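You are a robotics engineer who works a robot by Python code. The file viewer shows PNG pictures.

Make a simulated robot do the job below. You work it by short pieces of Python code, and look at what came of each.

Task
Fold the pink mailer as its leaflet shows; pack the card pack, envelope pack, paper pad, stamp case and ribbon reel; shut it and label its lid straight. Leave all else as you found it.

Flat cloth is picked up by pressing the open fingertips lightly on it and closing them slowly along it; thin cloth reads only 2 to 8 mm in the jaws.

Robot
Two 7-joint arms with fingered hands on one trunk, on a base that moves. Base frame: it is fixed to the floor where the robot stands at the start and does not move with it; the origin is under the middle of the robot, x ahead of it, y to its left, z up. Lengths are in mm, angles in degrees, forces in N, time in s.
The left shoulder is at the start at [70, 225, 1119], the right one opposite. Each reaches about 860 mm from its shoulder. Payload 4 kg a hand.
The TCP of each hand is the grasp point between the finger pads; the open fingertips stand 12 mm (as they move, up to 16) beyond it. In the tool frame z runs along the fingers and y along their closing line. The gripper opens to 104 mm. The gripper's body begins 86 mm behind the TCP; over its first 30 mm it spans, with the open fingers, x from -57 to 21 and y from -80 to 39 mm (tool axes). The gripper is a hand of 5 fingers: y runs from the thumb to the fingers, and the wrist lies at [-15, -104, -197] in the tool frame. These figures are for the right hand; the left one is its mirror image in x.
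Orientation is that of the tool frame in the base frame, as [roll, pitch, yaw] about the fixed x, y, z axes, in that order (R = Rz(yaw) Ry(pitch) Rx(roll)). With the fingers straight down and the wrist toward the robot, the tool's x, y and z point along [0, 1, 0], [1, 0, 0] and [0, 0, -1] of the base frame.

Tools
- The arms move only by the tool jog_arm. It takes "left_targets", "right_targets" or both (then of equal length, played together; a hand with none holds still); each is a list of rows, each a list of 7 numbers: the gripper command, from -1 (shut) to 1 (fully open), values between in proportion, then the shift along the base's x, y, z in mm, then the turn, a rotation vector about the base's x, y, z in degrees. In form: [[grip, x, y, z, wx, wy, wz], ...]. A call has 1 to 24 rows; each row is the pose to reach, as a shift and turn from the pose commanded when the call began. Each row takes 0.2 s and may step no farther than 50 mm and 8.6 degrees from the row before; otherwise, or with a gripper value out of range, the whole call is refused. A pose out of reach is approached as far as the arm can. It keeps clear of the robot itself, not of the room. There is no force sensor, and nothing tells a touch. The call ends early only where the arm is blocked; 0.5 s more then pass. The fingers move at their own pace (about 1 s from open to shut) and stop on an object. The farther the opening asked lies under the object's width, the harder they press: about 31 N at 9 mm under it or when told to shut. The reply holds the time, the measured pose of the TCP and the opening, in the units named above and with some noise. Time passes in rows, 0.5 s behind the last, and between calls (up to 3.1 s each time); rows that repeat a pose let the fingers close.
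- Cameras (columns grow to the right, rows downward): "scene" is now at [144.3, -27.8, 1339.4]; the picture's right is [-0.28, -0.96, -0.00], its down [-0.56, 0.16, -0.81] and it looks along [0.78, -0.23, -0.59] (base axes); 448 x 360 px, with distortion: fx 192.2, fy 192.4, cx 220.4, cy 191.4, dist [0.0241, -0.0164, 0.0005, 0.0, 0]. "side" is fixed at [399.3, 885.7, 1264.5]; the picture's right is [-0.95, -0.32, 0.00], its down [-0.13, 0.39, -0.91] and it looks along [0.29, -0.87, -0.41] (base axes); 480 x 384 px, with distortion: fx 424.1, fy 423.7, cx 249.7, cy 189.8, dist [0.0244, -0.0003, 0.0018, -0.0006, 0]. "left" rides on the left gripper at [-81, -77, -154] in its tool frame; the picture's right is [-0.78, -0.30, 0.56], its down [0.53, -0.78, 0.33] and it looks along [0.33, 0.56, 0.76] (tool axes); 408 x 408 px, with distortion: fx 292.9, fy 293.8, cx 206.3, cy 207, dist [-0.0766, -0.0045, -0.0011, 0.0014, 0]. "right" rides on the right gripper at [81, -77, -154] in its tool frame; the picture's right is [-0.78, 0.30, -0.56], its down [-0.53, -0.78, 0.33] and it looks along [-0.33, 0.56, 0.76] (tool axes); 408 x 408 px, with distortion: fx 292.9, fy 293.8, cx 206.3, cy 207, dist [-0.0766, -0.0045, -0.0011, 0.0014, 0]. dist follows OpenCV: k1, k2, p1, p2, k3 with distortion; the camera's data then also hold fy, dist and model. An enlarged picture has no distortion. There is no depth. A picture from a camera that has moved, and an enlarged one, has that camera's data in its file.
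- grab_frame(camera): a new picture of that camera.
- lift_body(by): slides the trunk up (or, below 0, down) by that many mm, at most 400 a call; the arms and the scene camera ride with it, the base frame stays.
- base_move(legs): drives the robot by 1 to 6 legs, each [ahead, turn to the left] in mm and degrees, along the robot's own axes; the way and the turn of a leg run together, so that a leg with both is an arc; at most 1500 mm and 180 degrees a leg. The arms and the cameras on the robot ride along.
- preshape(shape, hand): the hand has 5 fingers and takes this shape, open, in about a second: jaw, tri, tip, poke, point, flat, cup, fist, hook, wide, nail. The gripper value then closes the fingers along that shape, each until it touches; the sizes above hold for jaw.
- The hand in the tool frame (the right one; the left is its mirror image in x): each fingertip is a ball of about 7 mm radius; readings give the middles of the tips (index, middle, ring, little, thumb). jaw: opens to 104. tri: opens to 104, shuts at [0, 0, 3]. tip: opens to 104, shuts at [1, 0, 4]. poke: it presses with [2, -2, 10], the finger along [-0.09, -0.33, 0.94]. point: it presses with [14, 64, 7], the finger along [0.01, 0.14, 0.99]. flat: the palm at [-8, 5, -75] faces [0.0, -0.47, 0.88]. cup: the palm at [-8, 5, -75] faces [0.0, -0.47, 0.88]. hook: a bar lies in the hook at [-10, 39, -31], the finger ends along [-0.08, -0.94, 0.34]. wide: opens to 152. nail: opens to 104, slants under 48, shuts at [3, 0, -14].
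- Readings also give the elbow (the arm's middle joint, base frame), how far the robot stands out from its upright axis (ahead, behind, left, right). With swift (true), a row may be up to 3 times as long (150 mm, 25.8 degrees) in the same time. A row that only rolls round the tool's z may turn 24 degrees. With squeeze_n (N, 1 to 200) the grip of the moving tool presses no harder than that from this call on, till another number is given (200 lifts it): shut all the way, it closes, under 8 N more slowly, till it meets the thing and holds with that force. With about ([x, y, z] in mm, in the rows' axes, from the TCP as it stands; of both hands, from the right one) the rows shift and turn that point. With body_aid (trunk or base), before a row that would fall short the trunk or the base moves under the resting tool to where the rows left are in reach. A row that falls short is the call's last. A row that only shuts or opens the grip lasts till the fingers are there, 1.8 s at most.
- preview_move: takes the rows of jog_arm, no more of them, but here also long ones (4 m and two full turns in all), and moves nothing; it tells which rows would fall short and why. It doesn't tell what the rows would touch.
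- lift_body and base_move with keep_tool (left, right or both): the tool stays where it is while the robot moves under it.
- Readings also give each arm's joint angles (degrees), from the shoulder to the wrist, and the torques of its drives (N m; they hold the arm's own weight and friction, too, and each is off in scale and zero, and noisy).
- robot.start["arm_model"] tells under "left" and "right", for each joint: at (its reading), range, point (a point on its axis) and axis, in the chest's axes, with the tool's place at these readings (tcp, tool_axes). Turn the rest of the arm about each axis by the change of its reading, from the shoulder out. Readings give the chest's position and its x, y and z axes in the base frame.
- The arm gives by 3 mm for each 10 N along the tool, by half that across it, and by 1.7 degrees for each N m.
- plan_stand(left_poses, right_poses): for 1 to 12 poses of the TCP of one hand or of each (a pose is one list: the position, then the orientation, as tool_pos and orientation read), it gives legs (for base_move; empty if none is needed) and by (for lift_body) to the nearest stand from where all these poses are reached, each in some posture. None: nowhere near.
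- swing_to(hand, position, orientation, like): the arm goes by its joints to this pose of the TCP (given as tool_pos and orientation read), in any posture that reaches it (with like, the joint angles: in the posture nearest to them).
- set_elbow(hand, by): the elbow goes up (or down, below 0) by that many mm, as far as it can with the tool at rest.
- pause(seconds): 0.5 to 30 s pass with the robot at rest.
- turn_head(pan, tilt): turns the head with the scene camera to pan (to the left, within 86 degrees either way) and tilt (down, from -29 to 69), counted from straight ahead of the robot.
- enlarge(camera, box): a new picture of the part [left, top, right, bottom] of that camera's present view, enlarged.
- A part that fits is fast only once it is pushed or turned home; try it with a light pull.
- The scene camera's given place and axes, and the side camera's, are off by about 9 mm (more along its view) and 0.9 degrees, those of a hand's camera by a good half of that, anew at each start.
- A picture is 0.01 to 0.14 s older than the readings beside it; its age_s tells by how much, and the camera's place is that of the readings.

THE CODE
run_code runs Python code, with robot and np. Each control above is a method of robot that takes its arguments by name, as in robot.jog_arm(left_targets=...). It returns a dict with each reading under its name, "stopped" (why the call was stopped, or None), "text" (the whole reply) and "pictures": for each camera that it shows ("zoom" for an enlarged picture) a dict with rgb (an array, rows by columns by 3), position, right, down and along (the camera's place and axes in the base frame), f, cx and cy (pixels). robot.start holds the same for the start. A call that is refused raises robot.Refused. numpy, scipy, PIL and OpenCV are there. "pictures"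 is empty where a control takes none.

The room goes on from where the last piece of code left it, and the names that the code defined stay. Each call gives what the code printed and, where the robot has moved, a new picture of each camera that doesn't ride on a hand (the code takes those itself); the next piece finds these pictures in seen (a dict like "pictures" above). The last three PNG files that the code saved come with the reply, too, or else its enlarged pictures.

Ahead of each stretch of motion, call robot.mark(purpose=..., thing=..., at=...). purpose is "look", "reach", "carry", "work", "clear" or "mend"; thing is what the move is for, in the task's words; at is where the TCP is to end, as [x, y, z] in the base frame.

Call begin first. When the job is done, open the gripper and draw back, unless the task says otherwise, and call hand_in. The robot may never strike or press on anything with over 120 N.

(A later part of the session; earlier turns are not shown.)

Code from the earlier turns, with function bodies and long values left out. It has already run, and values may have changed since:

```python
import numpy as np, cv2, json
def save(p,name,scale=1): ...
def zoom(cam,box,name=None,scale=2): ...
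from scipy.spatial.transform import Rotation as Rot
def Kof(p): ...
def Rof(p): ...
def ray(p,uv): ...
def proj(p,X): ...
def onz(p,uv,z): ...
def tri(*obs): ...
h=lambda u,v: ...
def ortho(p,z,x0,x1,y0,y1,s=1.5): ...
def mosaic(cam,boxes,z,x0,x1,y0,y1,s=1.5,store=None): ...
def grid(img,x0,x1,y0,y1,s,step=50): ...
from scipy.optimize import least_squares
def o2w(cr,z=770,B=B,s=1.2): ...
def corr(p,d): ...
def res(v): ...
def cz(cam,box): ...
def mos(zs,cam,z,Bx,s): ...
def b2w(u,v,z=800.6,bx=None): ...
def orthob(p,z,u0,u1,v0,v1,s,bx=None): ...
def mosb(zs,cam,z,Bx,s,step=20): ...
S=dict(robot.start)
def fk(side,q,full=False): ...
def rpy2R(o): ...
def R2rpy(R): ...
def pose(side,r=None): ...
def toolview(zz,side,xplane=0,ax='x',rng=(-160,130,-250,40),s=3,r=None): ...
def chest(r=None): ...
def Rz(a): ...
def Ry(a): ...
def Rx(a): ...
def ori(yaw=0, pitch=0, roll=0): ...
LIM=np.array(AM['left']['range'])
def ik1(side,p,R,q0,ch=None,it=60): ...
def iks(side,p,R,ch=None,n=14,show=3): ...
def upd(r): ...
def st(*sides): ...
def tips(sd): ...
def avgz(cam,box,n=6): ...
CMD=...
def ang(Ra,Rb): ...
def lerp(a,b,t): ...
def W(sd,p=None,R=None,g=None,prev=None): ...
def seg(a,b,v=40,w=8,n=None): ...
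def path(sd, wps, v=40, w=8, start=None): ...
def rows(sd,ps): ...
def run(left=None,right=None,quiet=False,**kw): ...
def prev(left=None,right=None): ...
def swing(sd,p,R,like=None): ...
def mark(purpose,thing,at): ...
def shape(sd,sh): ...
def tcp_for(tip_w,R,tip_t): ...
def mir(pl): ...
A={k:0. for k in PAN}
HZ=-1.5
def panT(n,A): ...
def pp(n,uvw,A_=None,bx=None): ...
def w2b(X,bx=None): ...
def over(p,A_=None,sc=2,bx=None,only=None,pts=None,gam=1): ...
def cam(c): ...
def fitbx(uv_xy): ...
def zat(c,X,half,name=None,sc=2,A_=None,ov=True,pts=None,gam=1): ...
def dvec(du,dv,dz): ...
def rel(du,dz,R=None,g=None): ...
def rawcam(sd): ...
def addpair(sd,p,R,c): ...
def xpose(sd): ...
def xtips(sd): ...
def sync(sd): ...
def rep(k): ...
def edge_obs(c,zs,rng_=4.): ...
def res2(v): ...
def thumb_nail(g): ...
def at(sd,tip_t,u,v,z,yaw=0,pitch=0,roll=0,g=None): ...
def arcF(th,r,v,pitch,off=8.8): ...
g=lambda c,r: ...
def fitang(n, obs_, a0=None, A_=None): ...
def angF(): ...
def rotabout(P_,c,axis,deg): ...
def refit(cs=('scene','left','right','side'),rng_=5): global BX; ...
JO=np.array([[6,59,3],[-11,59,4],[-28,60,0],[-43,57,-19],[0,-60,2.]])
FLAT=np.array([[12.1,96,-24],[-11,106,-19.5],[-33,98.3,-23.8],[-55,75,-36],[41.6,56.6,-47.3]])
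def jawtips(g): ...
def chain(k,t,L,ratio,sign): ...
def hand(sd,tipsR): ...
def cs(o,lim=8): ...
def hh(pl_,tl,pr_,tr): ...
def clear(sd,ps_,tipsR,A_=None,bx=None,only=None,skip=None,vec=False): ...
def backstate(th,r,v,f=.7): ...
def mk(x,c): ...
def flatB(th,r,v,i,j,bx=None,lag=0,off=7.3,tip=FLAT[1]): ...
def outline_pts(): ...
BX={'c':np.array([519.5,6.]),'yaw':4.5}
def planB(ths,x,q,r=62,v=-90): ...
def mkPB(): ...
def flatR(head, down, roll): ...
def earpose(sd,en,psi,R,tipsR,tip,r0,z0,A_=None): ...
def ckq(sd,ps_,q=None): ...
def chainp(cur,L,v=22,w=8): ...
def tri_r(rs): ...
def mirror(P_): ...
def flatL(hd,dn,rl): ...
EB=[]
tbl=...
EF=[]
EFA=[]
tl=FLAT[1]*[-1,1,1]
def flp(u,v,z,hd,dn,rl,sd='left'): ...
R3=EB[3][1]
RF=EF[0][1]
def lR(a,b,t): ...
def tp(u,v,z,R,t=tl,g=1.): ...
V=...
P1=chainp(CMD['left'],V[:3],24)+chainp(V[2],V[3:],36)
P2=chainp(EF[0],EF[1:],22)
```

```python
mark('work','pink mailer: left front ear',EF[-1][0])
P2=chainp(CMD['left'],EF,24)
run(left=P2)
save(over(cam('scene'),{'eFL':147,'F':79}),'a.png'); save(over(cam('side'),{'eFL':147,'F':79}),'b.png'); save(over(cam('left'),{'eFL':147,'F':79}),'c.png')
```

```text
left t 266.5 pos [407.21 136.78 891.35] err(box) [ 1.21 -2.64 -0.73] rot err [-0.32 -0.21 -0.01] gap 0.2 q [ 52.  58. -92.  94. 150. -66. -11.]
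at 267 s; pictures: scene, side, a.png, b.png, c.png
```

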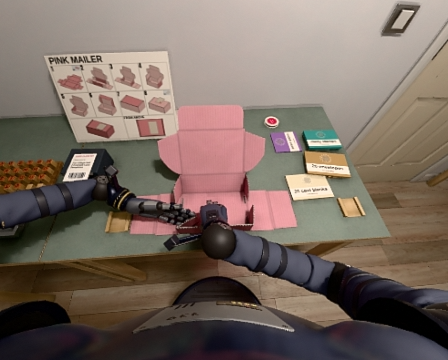

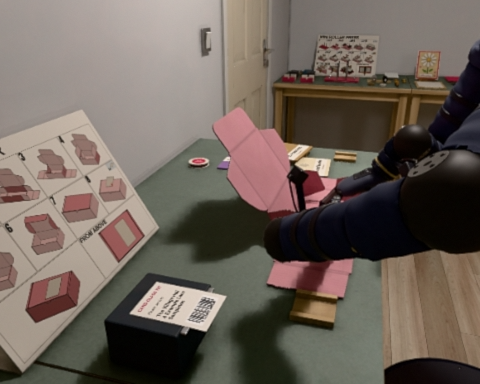

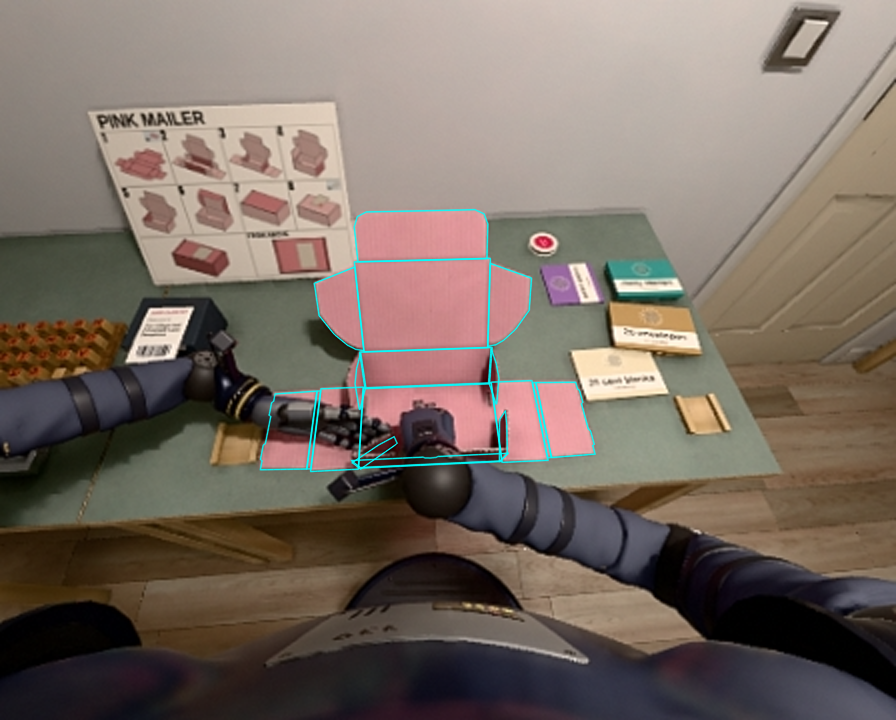

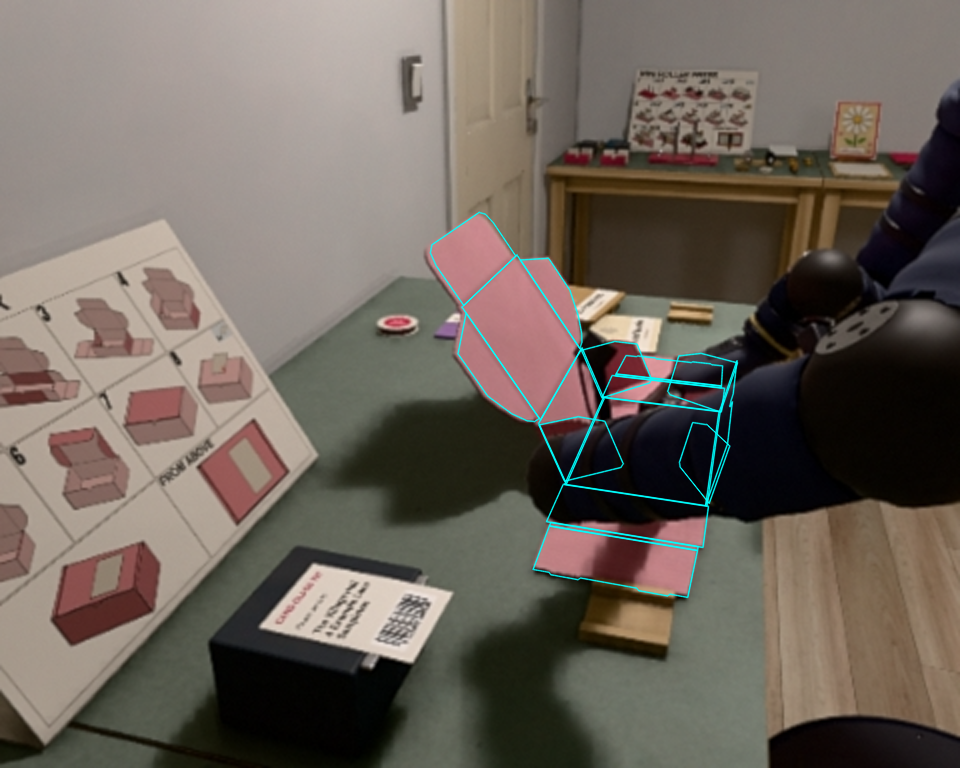

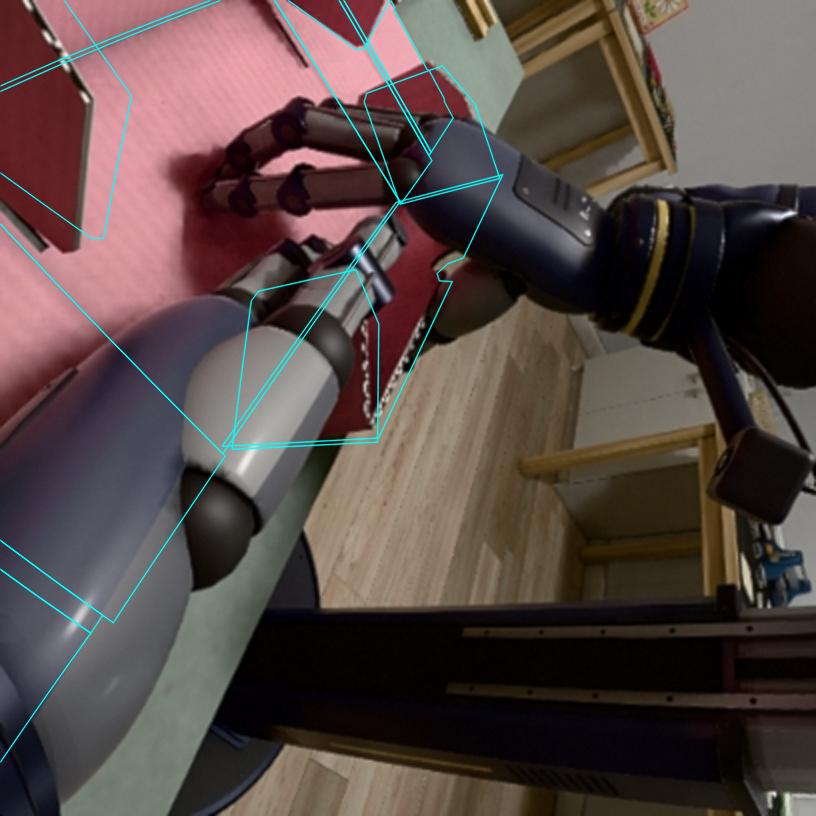

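```python
print(HZ, S['trunk travel left (down, up)'], S['stands out'], LIM.tolist())
A['eFL']=87; A['eBL']=79
for hd in (25,35,45,55):
  for dn in (10,20):
    P_=flp(-58,174,812,hd,dn,0)
    print(hd,dn,np.round(P_[0]),cs(clear('left',P_,FLAT,only=['F','eFL']),12))
    iks('left',P_[0],P_[1],n=8,show=1)
print(S['left_joint angles'],S['right_joint angles'])
```

```text
-1.5 [-715.0, 225.0] [476.0, 270.0, 561.0, 362.0] [[-66.0, 170.0], [-23.0, 147.0], [-147.0, 147.0], [2.0, 144.0], [-164.0, 164.0], [-115.0, 115.0], [-172.0, 172.0]]
25 10 [370. 198. 742.] table:3(littletip)
   left margin 25 [-41.  54. -34. 118. -94. -30. 120.] elbow [  59.  483. 1053.]
25 20 [360. 202. 757.] table:5(middletip)
   left margin 16 [-27.  67. -53. 128. -64. -41. 101.] elbow [ 128.  521. 1085.]
35 10 [375. 212. 742.] table:3(littletip)
   left margin 28 [  4.  71. -87. 116. -92. -45. 132.] elbow [ 192.  529. 1094.]
35 20 [366. 218. 757.] table:5(middletip)
   left margin 19 [-42.  66. -29. 125. -70. -21. 103.] elbow [ 100.  522. 1101.]
45 10 [382. 224. 742.] table:3(littletip)
   left margin 32 [-30.  68. -39. 112.  51.  24. -20.] elbow [ 127.  525. 1094.]
45 20 [374. 231. 757.] table:5(middletip)
   left margin 20 [-46.  14.  18. 121.  79. -51. -76.] elbow [-35. 312. 983.]
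55 10 [391. 235. 742.] table:3(littletip)
   left margin 35 [-31.  67. -30. 107.   9.  24.  21.] elbow [ 125.  523. 1091.]
55 20 [385. 244. 757.] table:5(middletip)
   left margin 27 [-11.  80. -56. 117.  49.  15. -11.] elbow [ 179.  545. 1146.]
[52.1, 57.8, -92.5, 94.3, 149.6, -65.7, -11.1] [17.0, 14.7, -69.3, 121.1, -12.2, -95.2, 60.3]
at 267 s; pictures: none, as the robot has not moved
```

```python
def wallarc(sd,th,r,u,hd,dn,rl,bx=None,off=10.3):
    sv=1 if sd=='left' else -1; n='oL' if sd=='left' else 'oR'
    c=pp(n,(u,sv*(116+r),-off),{n:th}); b=w2b(c)
    return flp(b[0],b[1],c[2],hd,dn,rl,sd)
for hd0 in (35,45):
    pre=flp(-108,174+45*np.tan(np.radians(hd0)),813,hd0,12,0)
    V=[EF[5],EF[4],EF[3],flp(-36,175,850,88,18,80),flp(-75,215,845,66,15,42),pre]
    Pa=chainp(CMD['left'],V[:3],24)+chainp(V[2],V[3:],36)
    und=flp(-60,174,812,hd0,12,0)
    arc=[wallarc('left',th,58,-55,hd,dn,0) for th,hd,dn in ((25,hd0+3,12),(45,hd0+8,12),(65,hd0+14,12),(80,hd0+18,12),(93,hd0+20,12))]
    Pb=seg(pre,und,22)+chainp(und,arc,20)
    print(hd0,len(Pa),len(Pb)); prev(left=Pa+Pb)
    for ok,q in ckq('left',Pa+Pb)[::2]: print('  ',ok,q)
```

```text
35 18 8
every row is in reach
   True [ 52.  60. -92.  94. 150. -66. -13.]
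   True [ 50.  65. -90.  93. 152. -66. -19.]
   True [ 48.  68. -90.  94. 153. -67. -24.]
   True [ 42.  76. -88.  97. 157. -62. -43.]
   True [ 35.  82. -87. 103. 162. -50. -63.]
   True [-28.  82. -27. 107. 164. -43. -82.]
   True [-57.  74.  -2. 112. 164. -34. -99.]
   True [ -63.   62.    3.  117.  159.  -23. -112.]
   True [ -63.   44.    3.  118.  151.  -19. -126.]
   True [ -60.   35.    1.  117.  147.  -16. -133.]
   True [ -52.   38.   -6.  118.  147.   -9. -130.]
   True [ -51.   50.   -7.  120.  149.   -9. -126.]
   True [ -43.   61.  -14.  122.  149.  -10. -122.]
45 18 8
every row is in reach
   True [ 52.  60. -92.  94. 150. -66. -13.]
   True [ 50.  65. -90.  93. 152. -66. -19.]
   True [ 48.  68. -90.  94. 153. -67. -24.]
   True [ 42.  76. -88.  97. 157. -62. -43.]
   True [ 35.  82. -87. 103. 162. -50. -63.]
   True [-28.  82. -27. 107. 164. -43. -82.]
   True [-55.  74.  -3. 110. 163. -36. -98.]
   True [ -61.   65.    2.  113.  158.  -29. -111.]
   True [ -61.   52.    4.  113.  152.  -27. -124.]
   True [ -57.   46.    1.  113.  149.  -24. -130.]
   True [ -49.   48.   -7.  114.  147.  -16. -126.]
   True [ -45.   58.   -9.  116.  148.  -18. -122.]
   True [ -34.   67.  -18.  117.  146.  -21. -116.]
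at 267 s; pictures: scene, side
```

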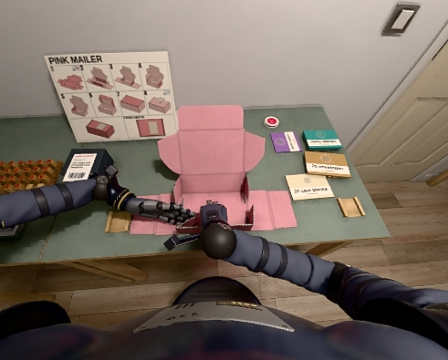

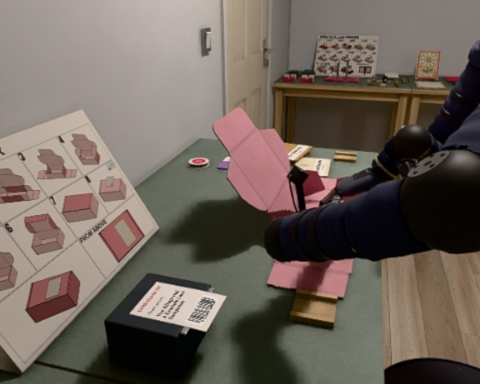

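```python
def untilt(P_,deg):  # hand pose as seen from a box whose front is raised by deg
    return rotabout(P_,b2w(74.5,0,800),dvec(0,1,0),-deg)
hd0=38
pre=flp(-106,174+44*np.tan(np.radians(hd0)),813,hd0,12,0)
V=[EF[5],EF[4],EF[3],flp(-36,175,852,88,18,80),flp(-80,215,850,64,15,42),flp(-108,214,826,46,13,12),pre]
Pa=chainp(CMD['left'],V[:3],24)+chainp(V[2],V[3:],36)
for P_ in Pa: print(np.round(w2b(P_[0]+P_[1]@tl)),cs(clear('left',P_,FLAT),9))
und=flp(-58,172,812,hd0,12,0)
for P_ in [pre]+seg(pre,und,15):
    print('tilt',cs(clear('left',untilt(P_,12),FLAT,only=['oL','sL','iL','base','F','eFL']),12),'|',cs(clear('left',P_,FLAT,only=['F']),12))
arcT=((25,hd0+3,12),(45,hd0+8,12),(65,hd0+14,12),(80,hd0+18,12),(93,hd0+20,12))
arc=[wallarc('left',th,58,-50,hd,dn,0) for th,hd,dn in arcT]
for P_,(th,_,_) in zip(arc,arcT): print(th,np.round(w2b(P_[0]+P_[1]@tl)),cs(clear('left',P_,FLAT,{'oL':th},only=['oL','sL','iL','base','F']),12))
for th in (10,15,20,25): print(th,cs(clear('left',und,FLAT,{'oL':th},only=['oL','sL','iL']),12))
pin=at('right',[0,0,3],-77,38,850,0,1,0,1.)
print(np.round(pin[0])); 
up1=W('right',CMD['right'][0]+[0,0,22])
PR=[CMD['right']]*4+chainp(CMD['right'],[up1,pin],14)
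for P_ in PR[4:]: print(cs(clear('right',P_,JO),10))
prev(left=Pa,right=PR)
```

```text
[-34.  79.  38.] table:6(littletip) base:9(littletip) eFL:-7(ring) oL:3(littletip)
[-27.  92.  38.] table:6(littletip) eFL:-7(ringtip) oL:3(littletip)
[-21. 117.  39.] table:7(littletip) eFL:-7(middletip) oL:4(littletip)
[-23. 129.  39.] table:6(littletip) eFL:4(middletip) oL:3(littletip)
[-25. 141.  39.] table:6(littletip) oL:3(littletip) sL:3(littletip) iL:6(littletip)
[-30. 158.  44.] table:9(littletip) sL:8(littletip) iL:6(littletip)
[-36. 175.  49.] 
[-42. 183.  48.] 
[-49. 191.  47.] 
[-58. 200.  47.] 
[-68. 207.  47.] 
[-80. 215.  47.] 
[-86. 216.  41.] 
[-92. 216.  36.] 
[-100.  215.   30.] 
[-108.  214.   23.] 
[-107.  211.   17.] table:8(littletip)
[-106.  208.   10.] table:6(middletip)
tilt table:-32(littletip) | table:6(middletip)
tilt table:-36(indextip) | table:5(indextip)
tilt table:-34(indextip) | table:5(indextip)
tilt table:-32(indextip) iL:7(ringtip) | table:4(indextip)
tilt table:-30(indextip) oL:9(middle) sL:6(ring) iL:1(ring) | table:4(indextip)
tilt table:-29(indextip) oL:5(ring) sL:-0(ring) iL:-5(little) | table:4(indextip)
25 [-50. 172.  15.] table:10(indextip) oL:-6(indextip) sL:-0(middle) iL:-1(ring)
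45 [-50. 163.  33.] oL:-5(indextip) sL:6(middle) iL:8(middle)
65 [-50. 148.  47.] oL:-5(indextip) sL:5(index) iL:9(index)
80 [-50. 135.  54.] oL:-4(indextip) sL:8(indextip) iL:11(index) F:11(indextip)
93 [-50. 122.  57.] oL:-3(indextip) sL:9(indextip) F:-0(indextip)
10 table:4(indextip) oL:-7(middletip) sL:-6(ringtip) iL:-7(ringtip)
15 table:4(indextip) oL:-7(middle) sL:-3(ringtip) iL:-8(ring)
20 table:4(indextip) oL:-1(middle) sL:1(middle) iL:-2(ring)
25 table:4(indextip) oL:2(indextip) sL:7(middle) iL:6(ring)
[436.  40. 853.]
table:-0(middletip) base:-3(middletip) F:-2(thumbbase)
base:8(middletip) F:3(thumbbase)



every row is in reach
at 267 s; pictures: scene, side
```

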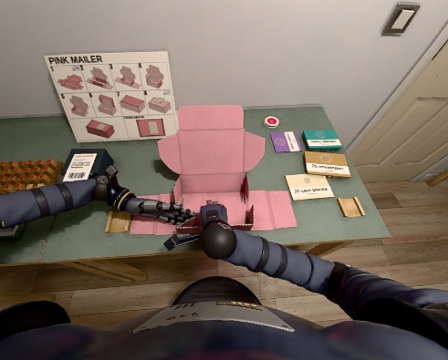

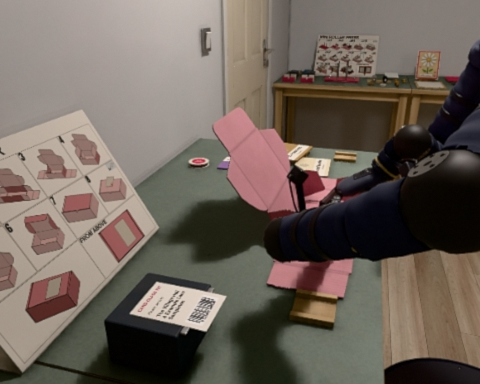

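```python
mark('reach','pink mailer: left side wall',pre[0])
PR=[CMD['right']]*4+chainp(CMD['right'],[up1,pin],12)
k=len(Pa)-len(PR)
PR+=[[pin[0],pin[1],g_] for g_ in np.linspace(1,-1,k+1)[1:]]
print(len(PR),len(Pa))
run(left=Pa,right=PR,squeeze_n=30)
save(over(cam('scene'),{'F':90}),'a.png'); save(over(cam('side'),{'F':90}),'b.png'); save(over(cam('left'),{'F':90}),'c.png')
```

```text
18 18
left t 272.2 pos [327.14 247.62 744.62] err(box) [ 1.5  -1.89 -1.39] rot err [ 0.05 -0.01 -0.36] gap 0.2 q [ -61.   30.    8.  115.  131.  -26. -119.]
right t 272.2 pos [436.49  40.21 854.27] err(box) [0.86 0.49 1.27] rot err [-0.36 -0.15  0.35] gap 0.1 q [  17.    7.  -72.  124.  -18. -108.   62.]
at 272 s; pictures: scene, side, a.png, b.png, c.png
```

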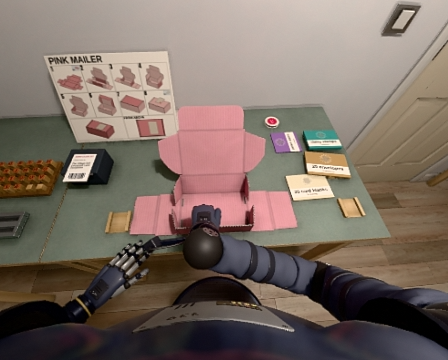

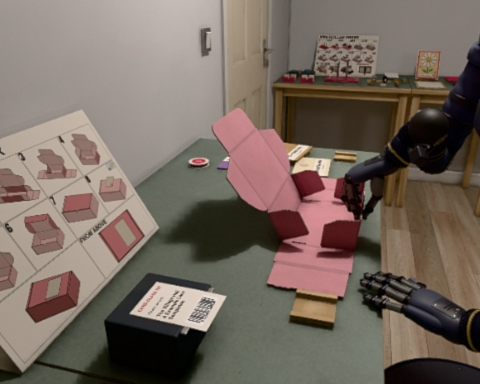

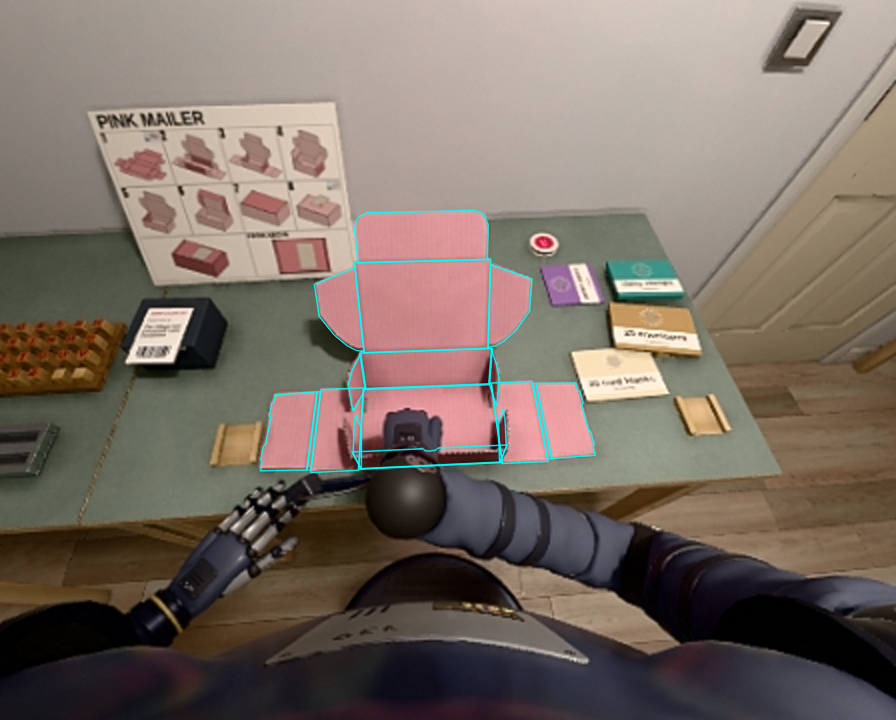

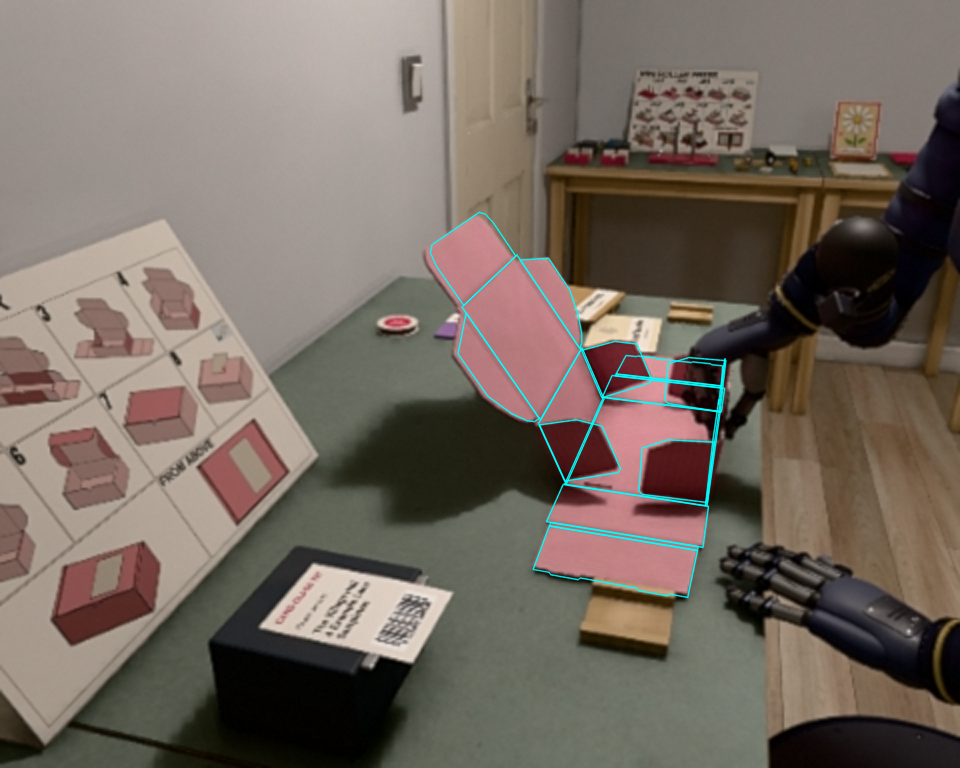

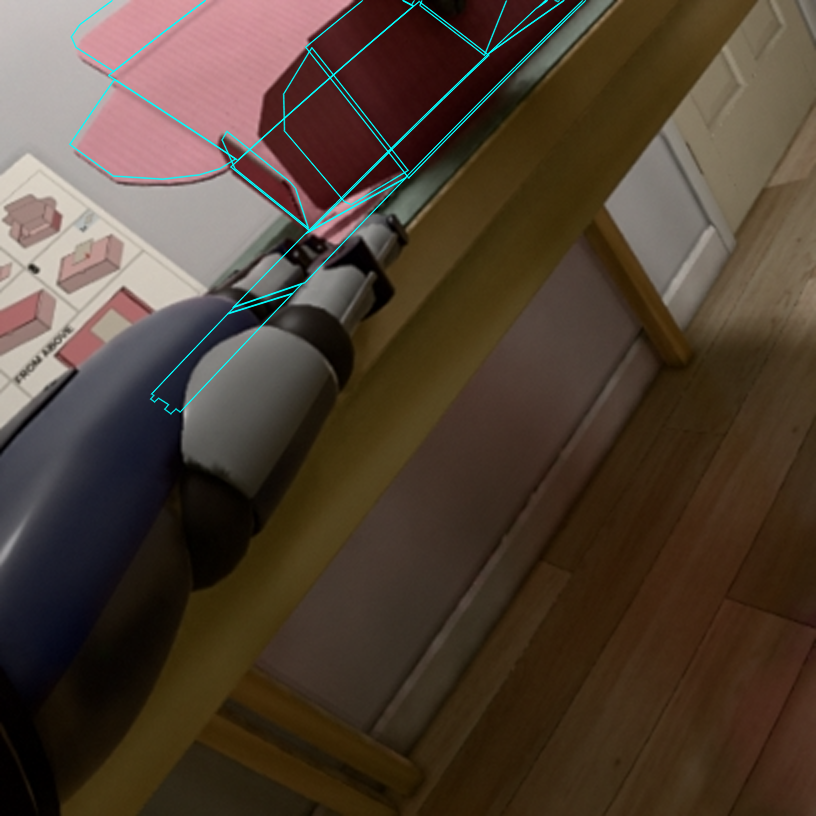

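```python
A['eFL']=78; A['F']=90
pin=W('right'); ax=dvec(0,1,0); cB=b2w(74.5,0,800)
lift=[rotabout(pin,cB,ax,d) for d in (3,6.5,10,13)]
mark('work','pink mailer: tilt for left side wall',lift[-1][0])
if prev(right=lift): run(right=lift)
save(over(cam('side')),'b.png'); save(over(cam('left')),'c.png'); zat('side',b2w(-60,190,820),70,'a.png',ov=False)
```

```text
every row is in reach
right t 275.0 pos [450.73  40.73 887.79] err(box) [-0.69  0.48  2.06] rot err [0.15 0.07 0.5 ] gap 0.1 q [  76.   10. -102.  122.   47.  -94.  110.]
at 275 s; pictures: scene, side, b.png, c.png, a.png
```

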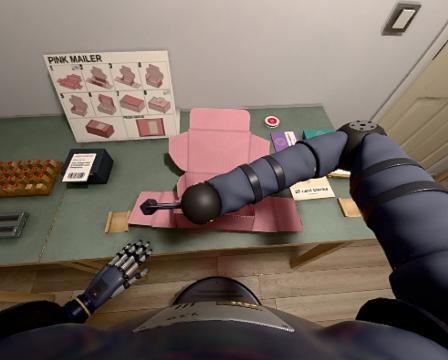

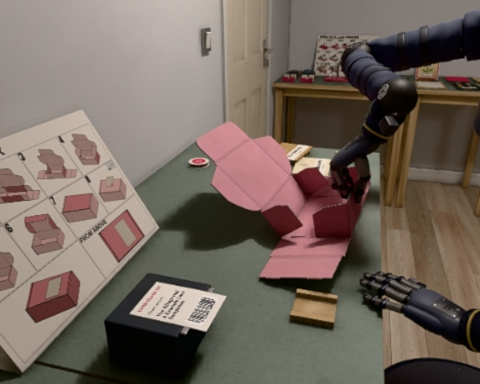

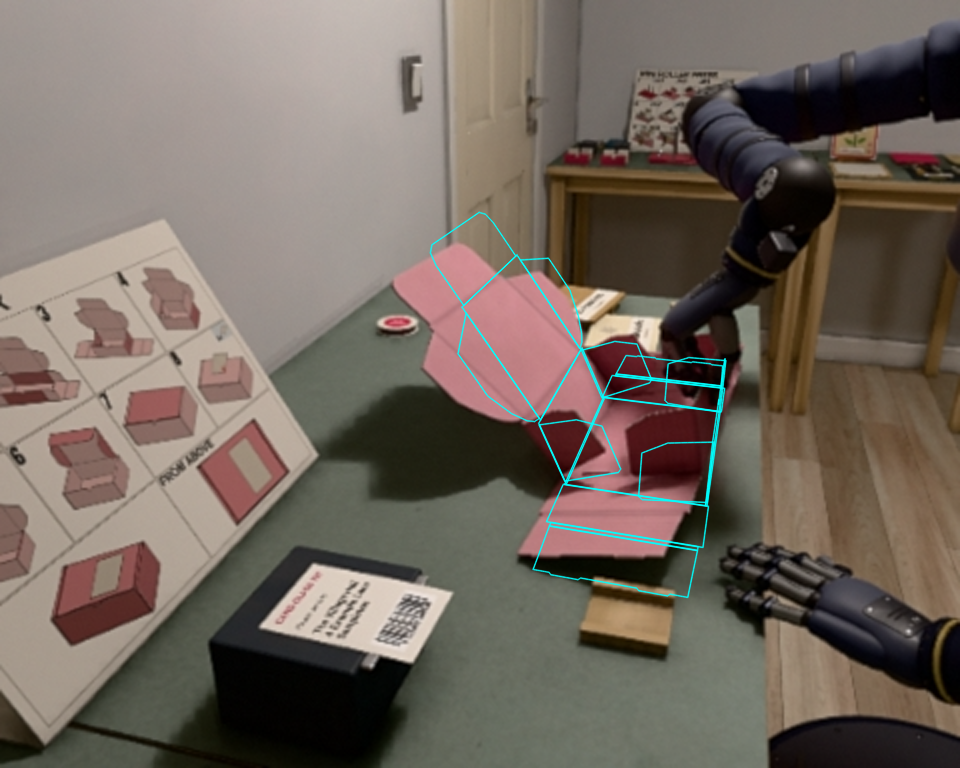

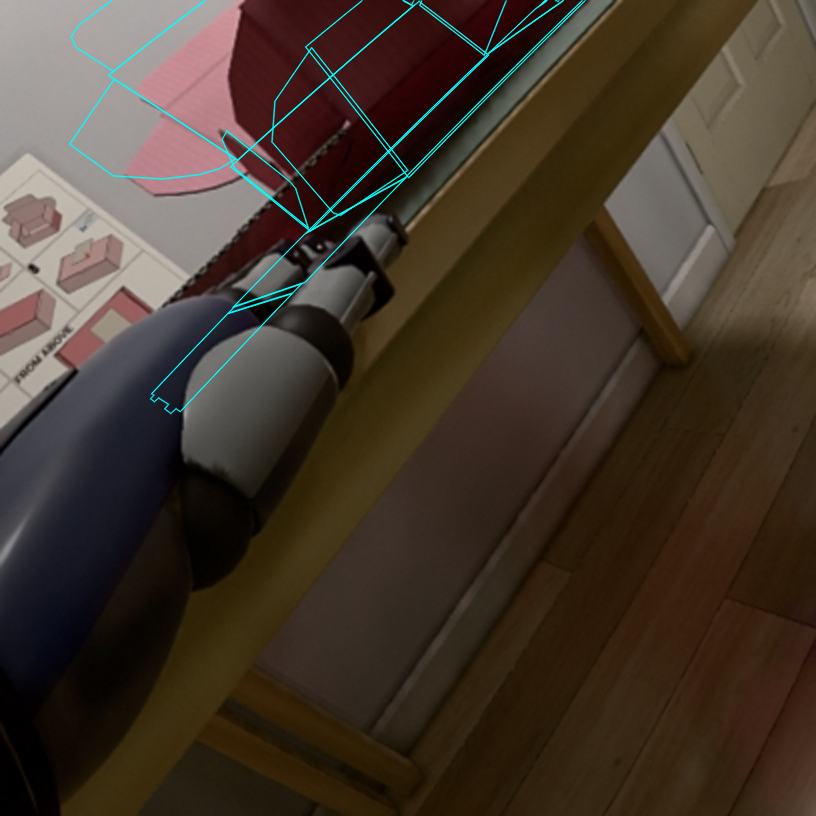

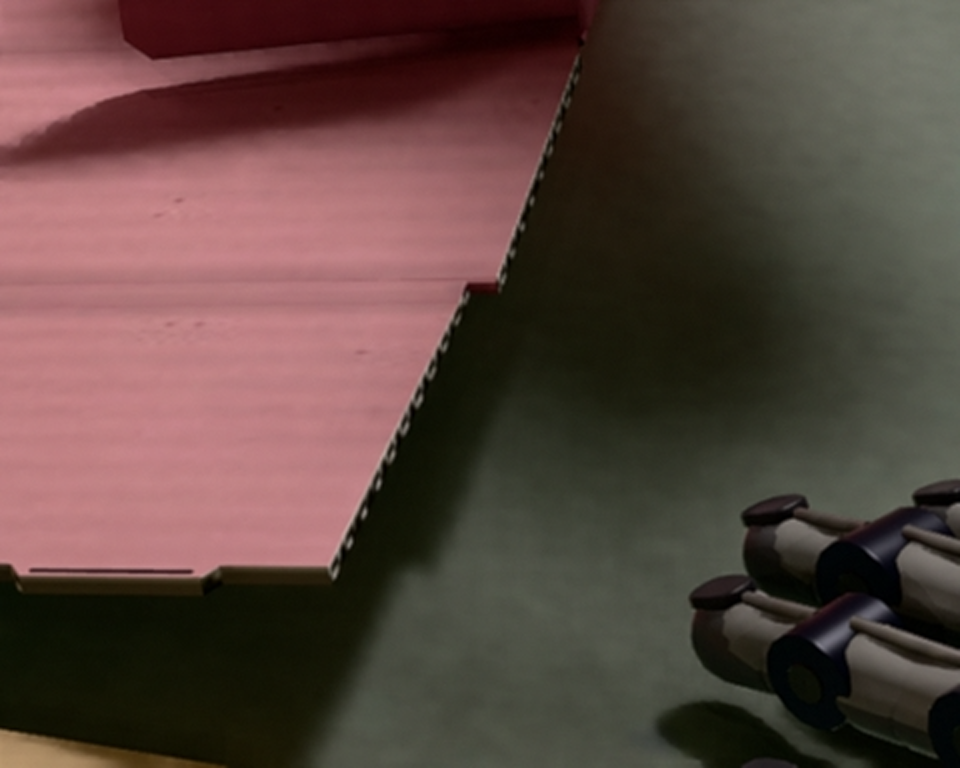

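```python
ps=cam('side'); pl=cam('left'); pc=cam('scene')
def h2(u,v): return ((u+.5)/2-.5,(v+.5)/2-.5)
obs=[(ps,h2(519,553),(69,271,0)),(ps,h2(664,553),(-69,271,0)),(ps,h2(690,512),(-76,191.5,0)),(pl,h2(347,126),(-76,116,-1.5))]
lines=[(pl,h2(170,300),((-71,198,-1.5),(-69,271,-1.5))),(pl,h2(250,215),((-76,116,-1.5),(-76,191,-1.5)))]
def T6(x,p): return b2w(0,0,803)+x[:3]+Rz(BX['yaw'])@Rot.from_rotvec(np.radians(x[3:])).as_matrix()@np.array(p,float)
def f(x):
    out=[]
    for p,px,pt in obs:
        o,v_=ray(p,px); out+=list(np.cross(T6(x,pt)-o,v_))
    out.append((T6(x,(74.5,-116,-3))[2]-800)*.5)
    out+=list((T6(x,(-76,38,45))-b2w(-62,38,884))*.3)
    return np.array(out)
s_=least_squares(f,[0,0,15,0,13,0]); print(s_.x.round(1),np.abs(s_.fun).max())
for pt in ((-76,116,-3),(-76,191,-3),(-69,271,-3),(69,271,-3),(74,116,-3)): print(pt,w2b(T6(s_.x,pt)).round(1))
zat('scene',b2w(0,190,820),45,'a.png',ov=True)
zat('scene',b2w(0,-190,820),45,'b.png',ov=True)
```

```text
[-4.4 -3.4 17.8  1.8 13.3 -4.9] 1.8824337659808634
(-76, 116, -3) [-68.6 118.6  34.8]
(-76, 191, -3) [-61.9 193.3  36.4]
(-69, 271, -3) [-48.  272.4  36.4]
(69, 271, -3) [ 85.7 261.1   4.4]
(74, 116, -3) [ 76.8 106.3   0.1]
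at 275 s; pictures: a.png, b.png
```

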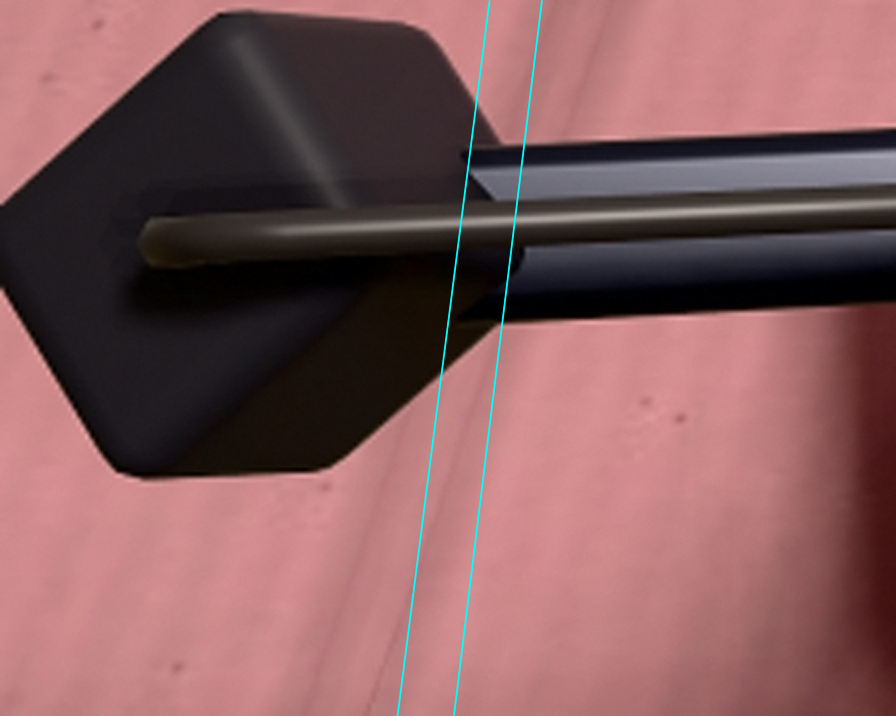

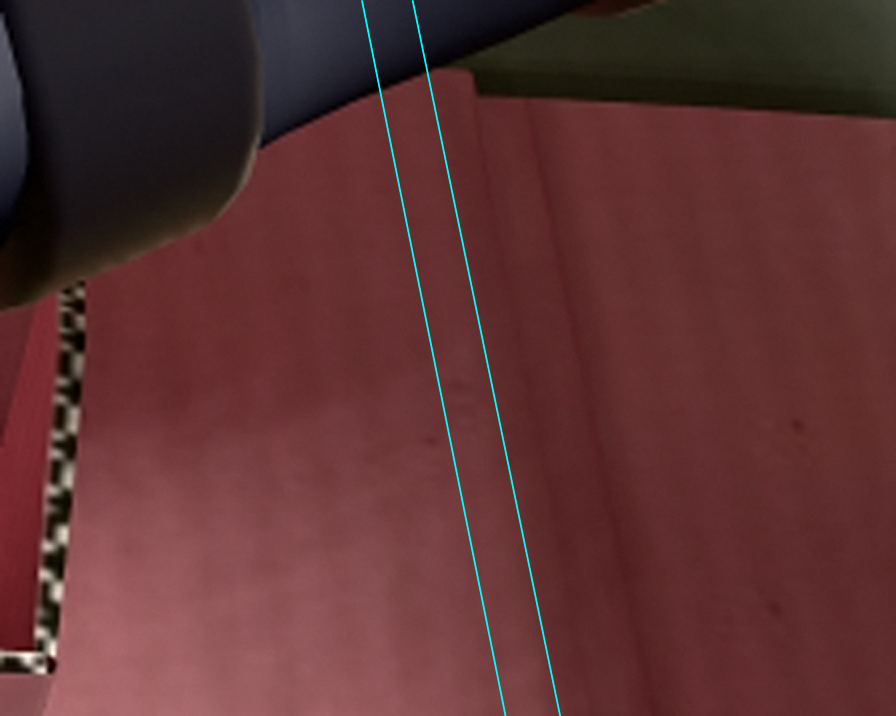

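```python
BX0=dict(BX); pw=b2w(-76,38,0)[:2]
yaw=BX0['yaw']-4.9; BX={'c':pw+(Rz(yaw)@np.array([76,-38,0]))[:2],'yaw':yaw}; print(BX)
und=flp(-50,172,813,hd0+5,12,0)
arcT=((25,46,12),(45,52,12),(65,60,12),(80,66,12),(92,70,12))
arc=[wallarc('left',th,57,-44,hd,dn,0,off=12.5) for th,hd,dn in arcT]
for P_,(th,_,_) in zip(arc,arcT): print(th,np.round(w2b(P_[0]+P_[1]@tl)),cs(clear('left',P_,FLAT,{'oL':th},only=['oL','sL','iL','base','F']),12))
PL=seg(CMD['left'],und,22); n1=len(PL)
down=[lift[2],lift[1],lift[0],W('right',pin[0]+[0,0,-2],pin[1]),W('right',pin[0]+[0,0,-7],pin[1])]
PR=[CMD['right']]*(n1-1)+down
PL+=[und]*(len(PR)-n1)+chainp(und,arc[:3],20)
mark('work','pink mailer: left side wall',arc[-1][0])
if prev(left=PL,right=PR): run(left=PL,right=PR)
save(over(cam('scene'),{'oL':65}),'a.png'); save(over(cam('side'),{'oL':65}),'b.png'); save(over(cam('left'),{'oL':65}),'c.png')
```

```text
{'c': array([510.76,  -1.91]), 'yaw': np.float64(-2.7833633981137784)}
25 [-44. 172.  13.] table:8(indextip) things:9(palm) oL:-7(index) sL:3(middle) iL:2(ring)
45 [-44. 164.  31.] oL:-4(index) sL:2(index) iL:5(index)
65 [-44. 150.  46.] oL:1(indextip) sL:6(index) iL:9(index)
80 [-44. 137.  53.] oL:2(middletip) sL:11(indextip)
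92 [-44. 125.  56.] oL:2(middletip) F:8(indextip)
every row is in reach
left t 277.7 pos [425.74 219.01 779.57] err(box) [ 0.09 -1.13 -1.94] rot err [ 0.32  0.35 -0.36] gap 95.9 q [ -30.   58.  -12.  111.  127.  -32. -100.]
right t 277.7 pos [434.81  42.28 852.41] err(box) [-0.96  2.55  6.41] rot err [-0.13 -0.2   0.49] gap 0.1 q [  71.    5. -114.  124.   28. -102.  121.]
at 278 s; pictures: scene, side, a.png, b.png, c.png
```

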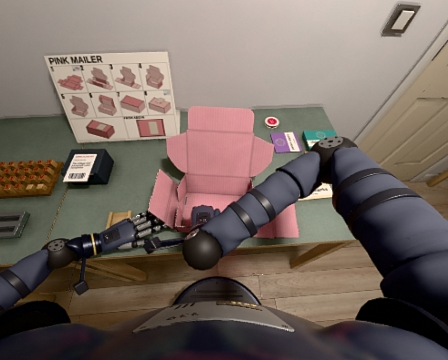

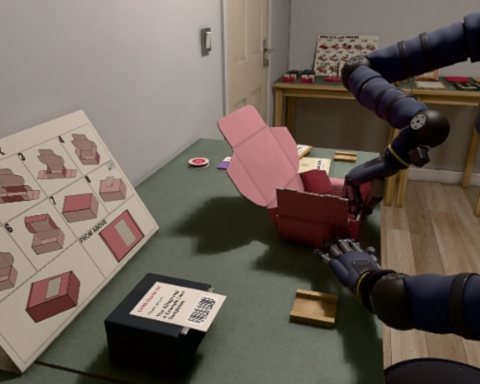

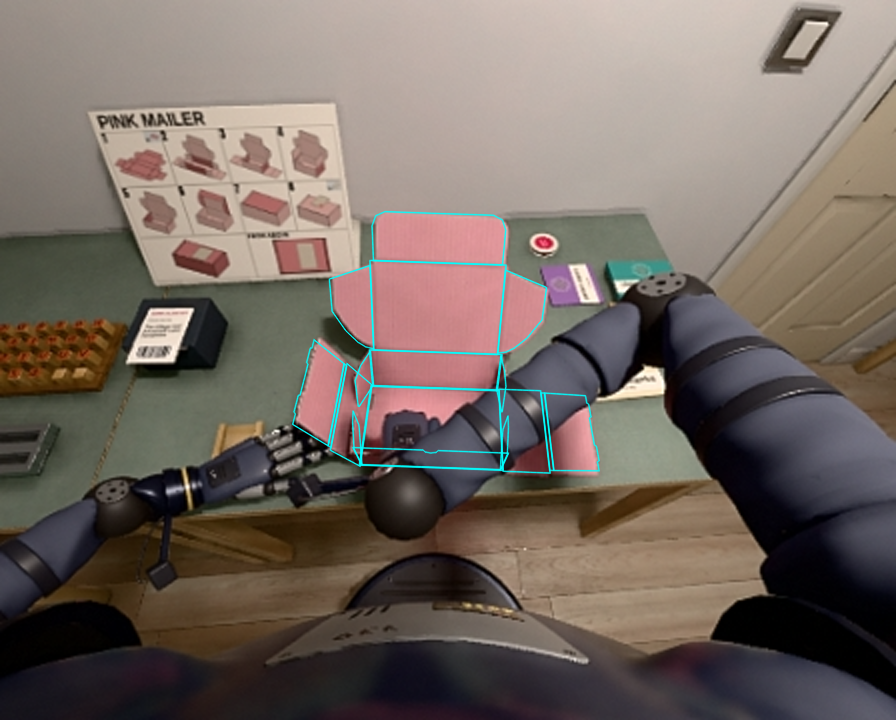

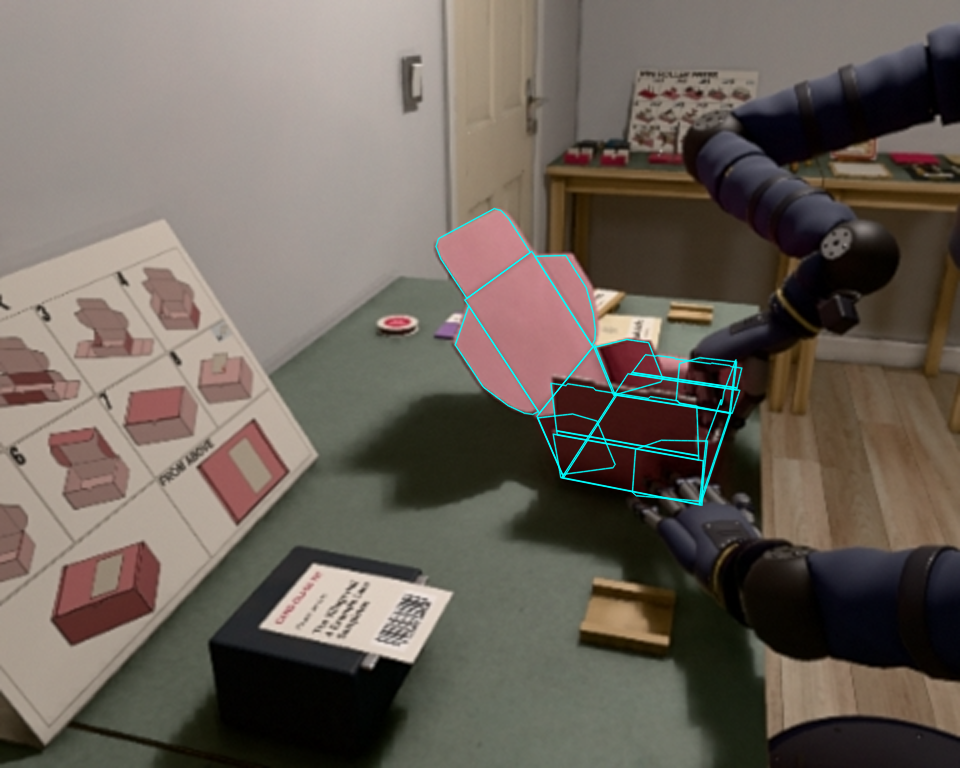

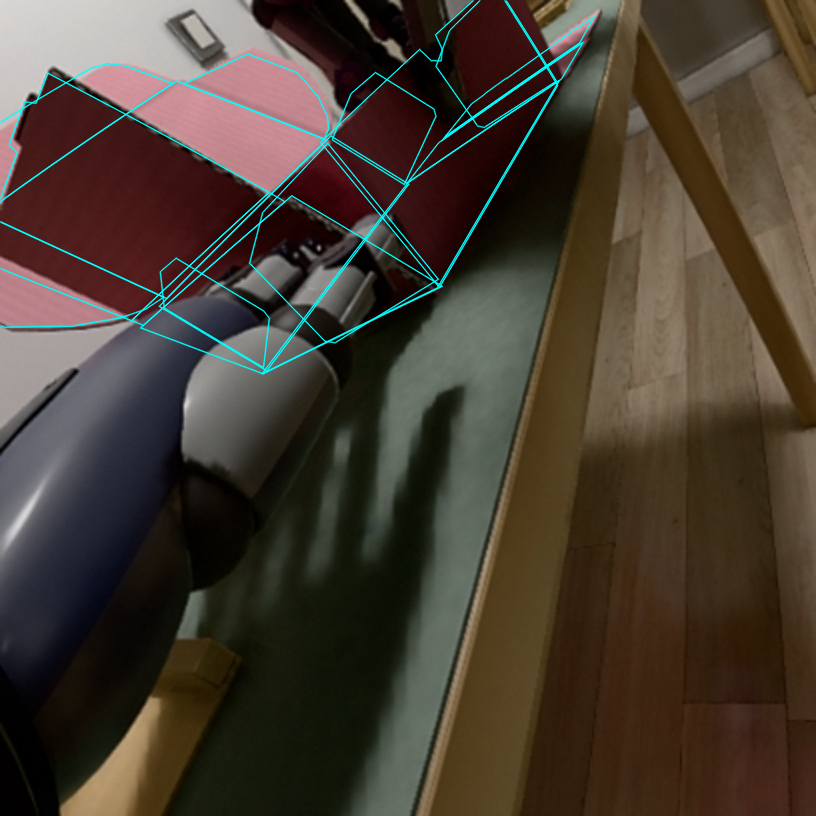

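```python
fin=wallarc('left',95,57,-44,70,12,0,off=11)
PL=chainp(CMD['left'],arc[3:]+[fin],14)
print(np.round(w2b(fin[0]+fin[1]@tl),1))
run(left=PL)
AA={'oL':93,'eFL':92,'eBL':92}
save(over(cam('scene'),AA),'a.png'); save(over(cam('side'),AA),'b.png'); save(over(cam('left'),AA),'c.png')
```

```text
[-44.  120.5  56.1]
left t 279.0 pos [438.35 198.42 792.21] err(box) [1.16 0.52 0.1 ] rot err [-0.77 -0.2  -0.19] gap 0.0 q [-18.  59. -20. 109. 124. -40. -97.]
at 279 s; pictures: scene, side, a.png, b.png, c.png
```

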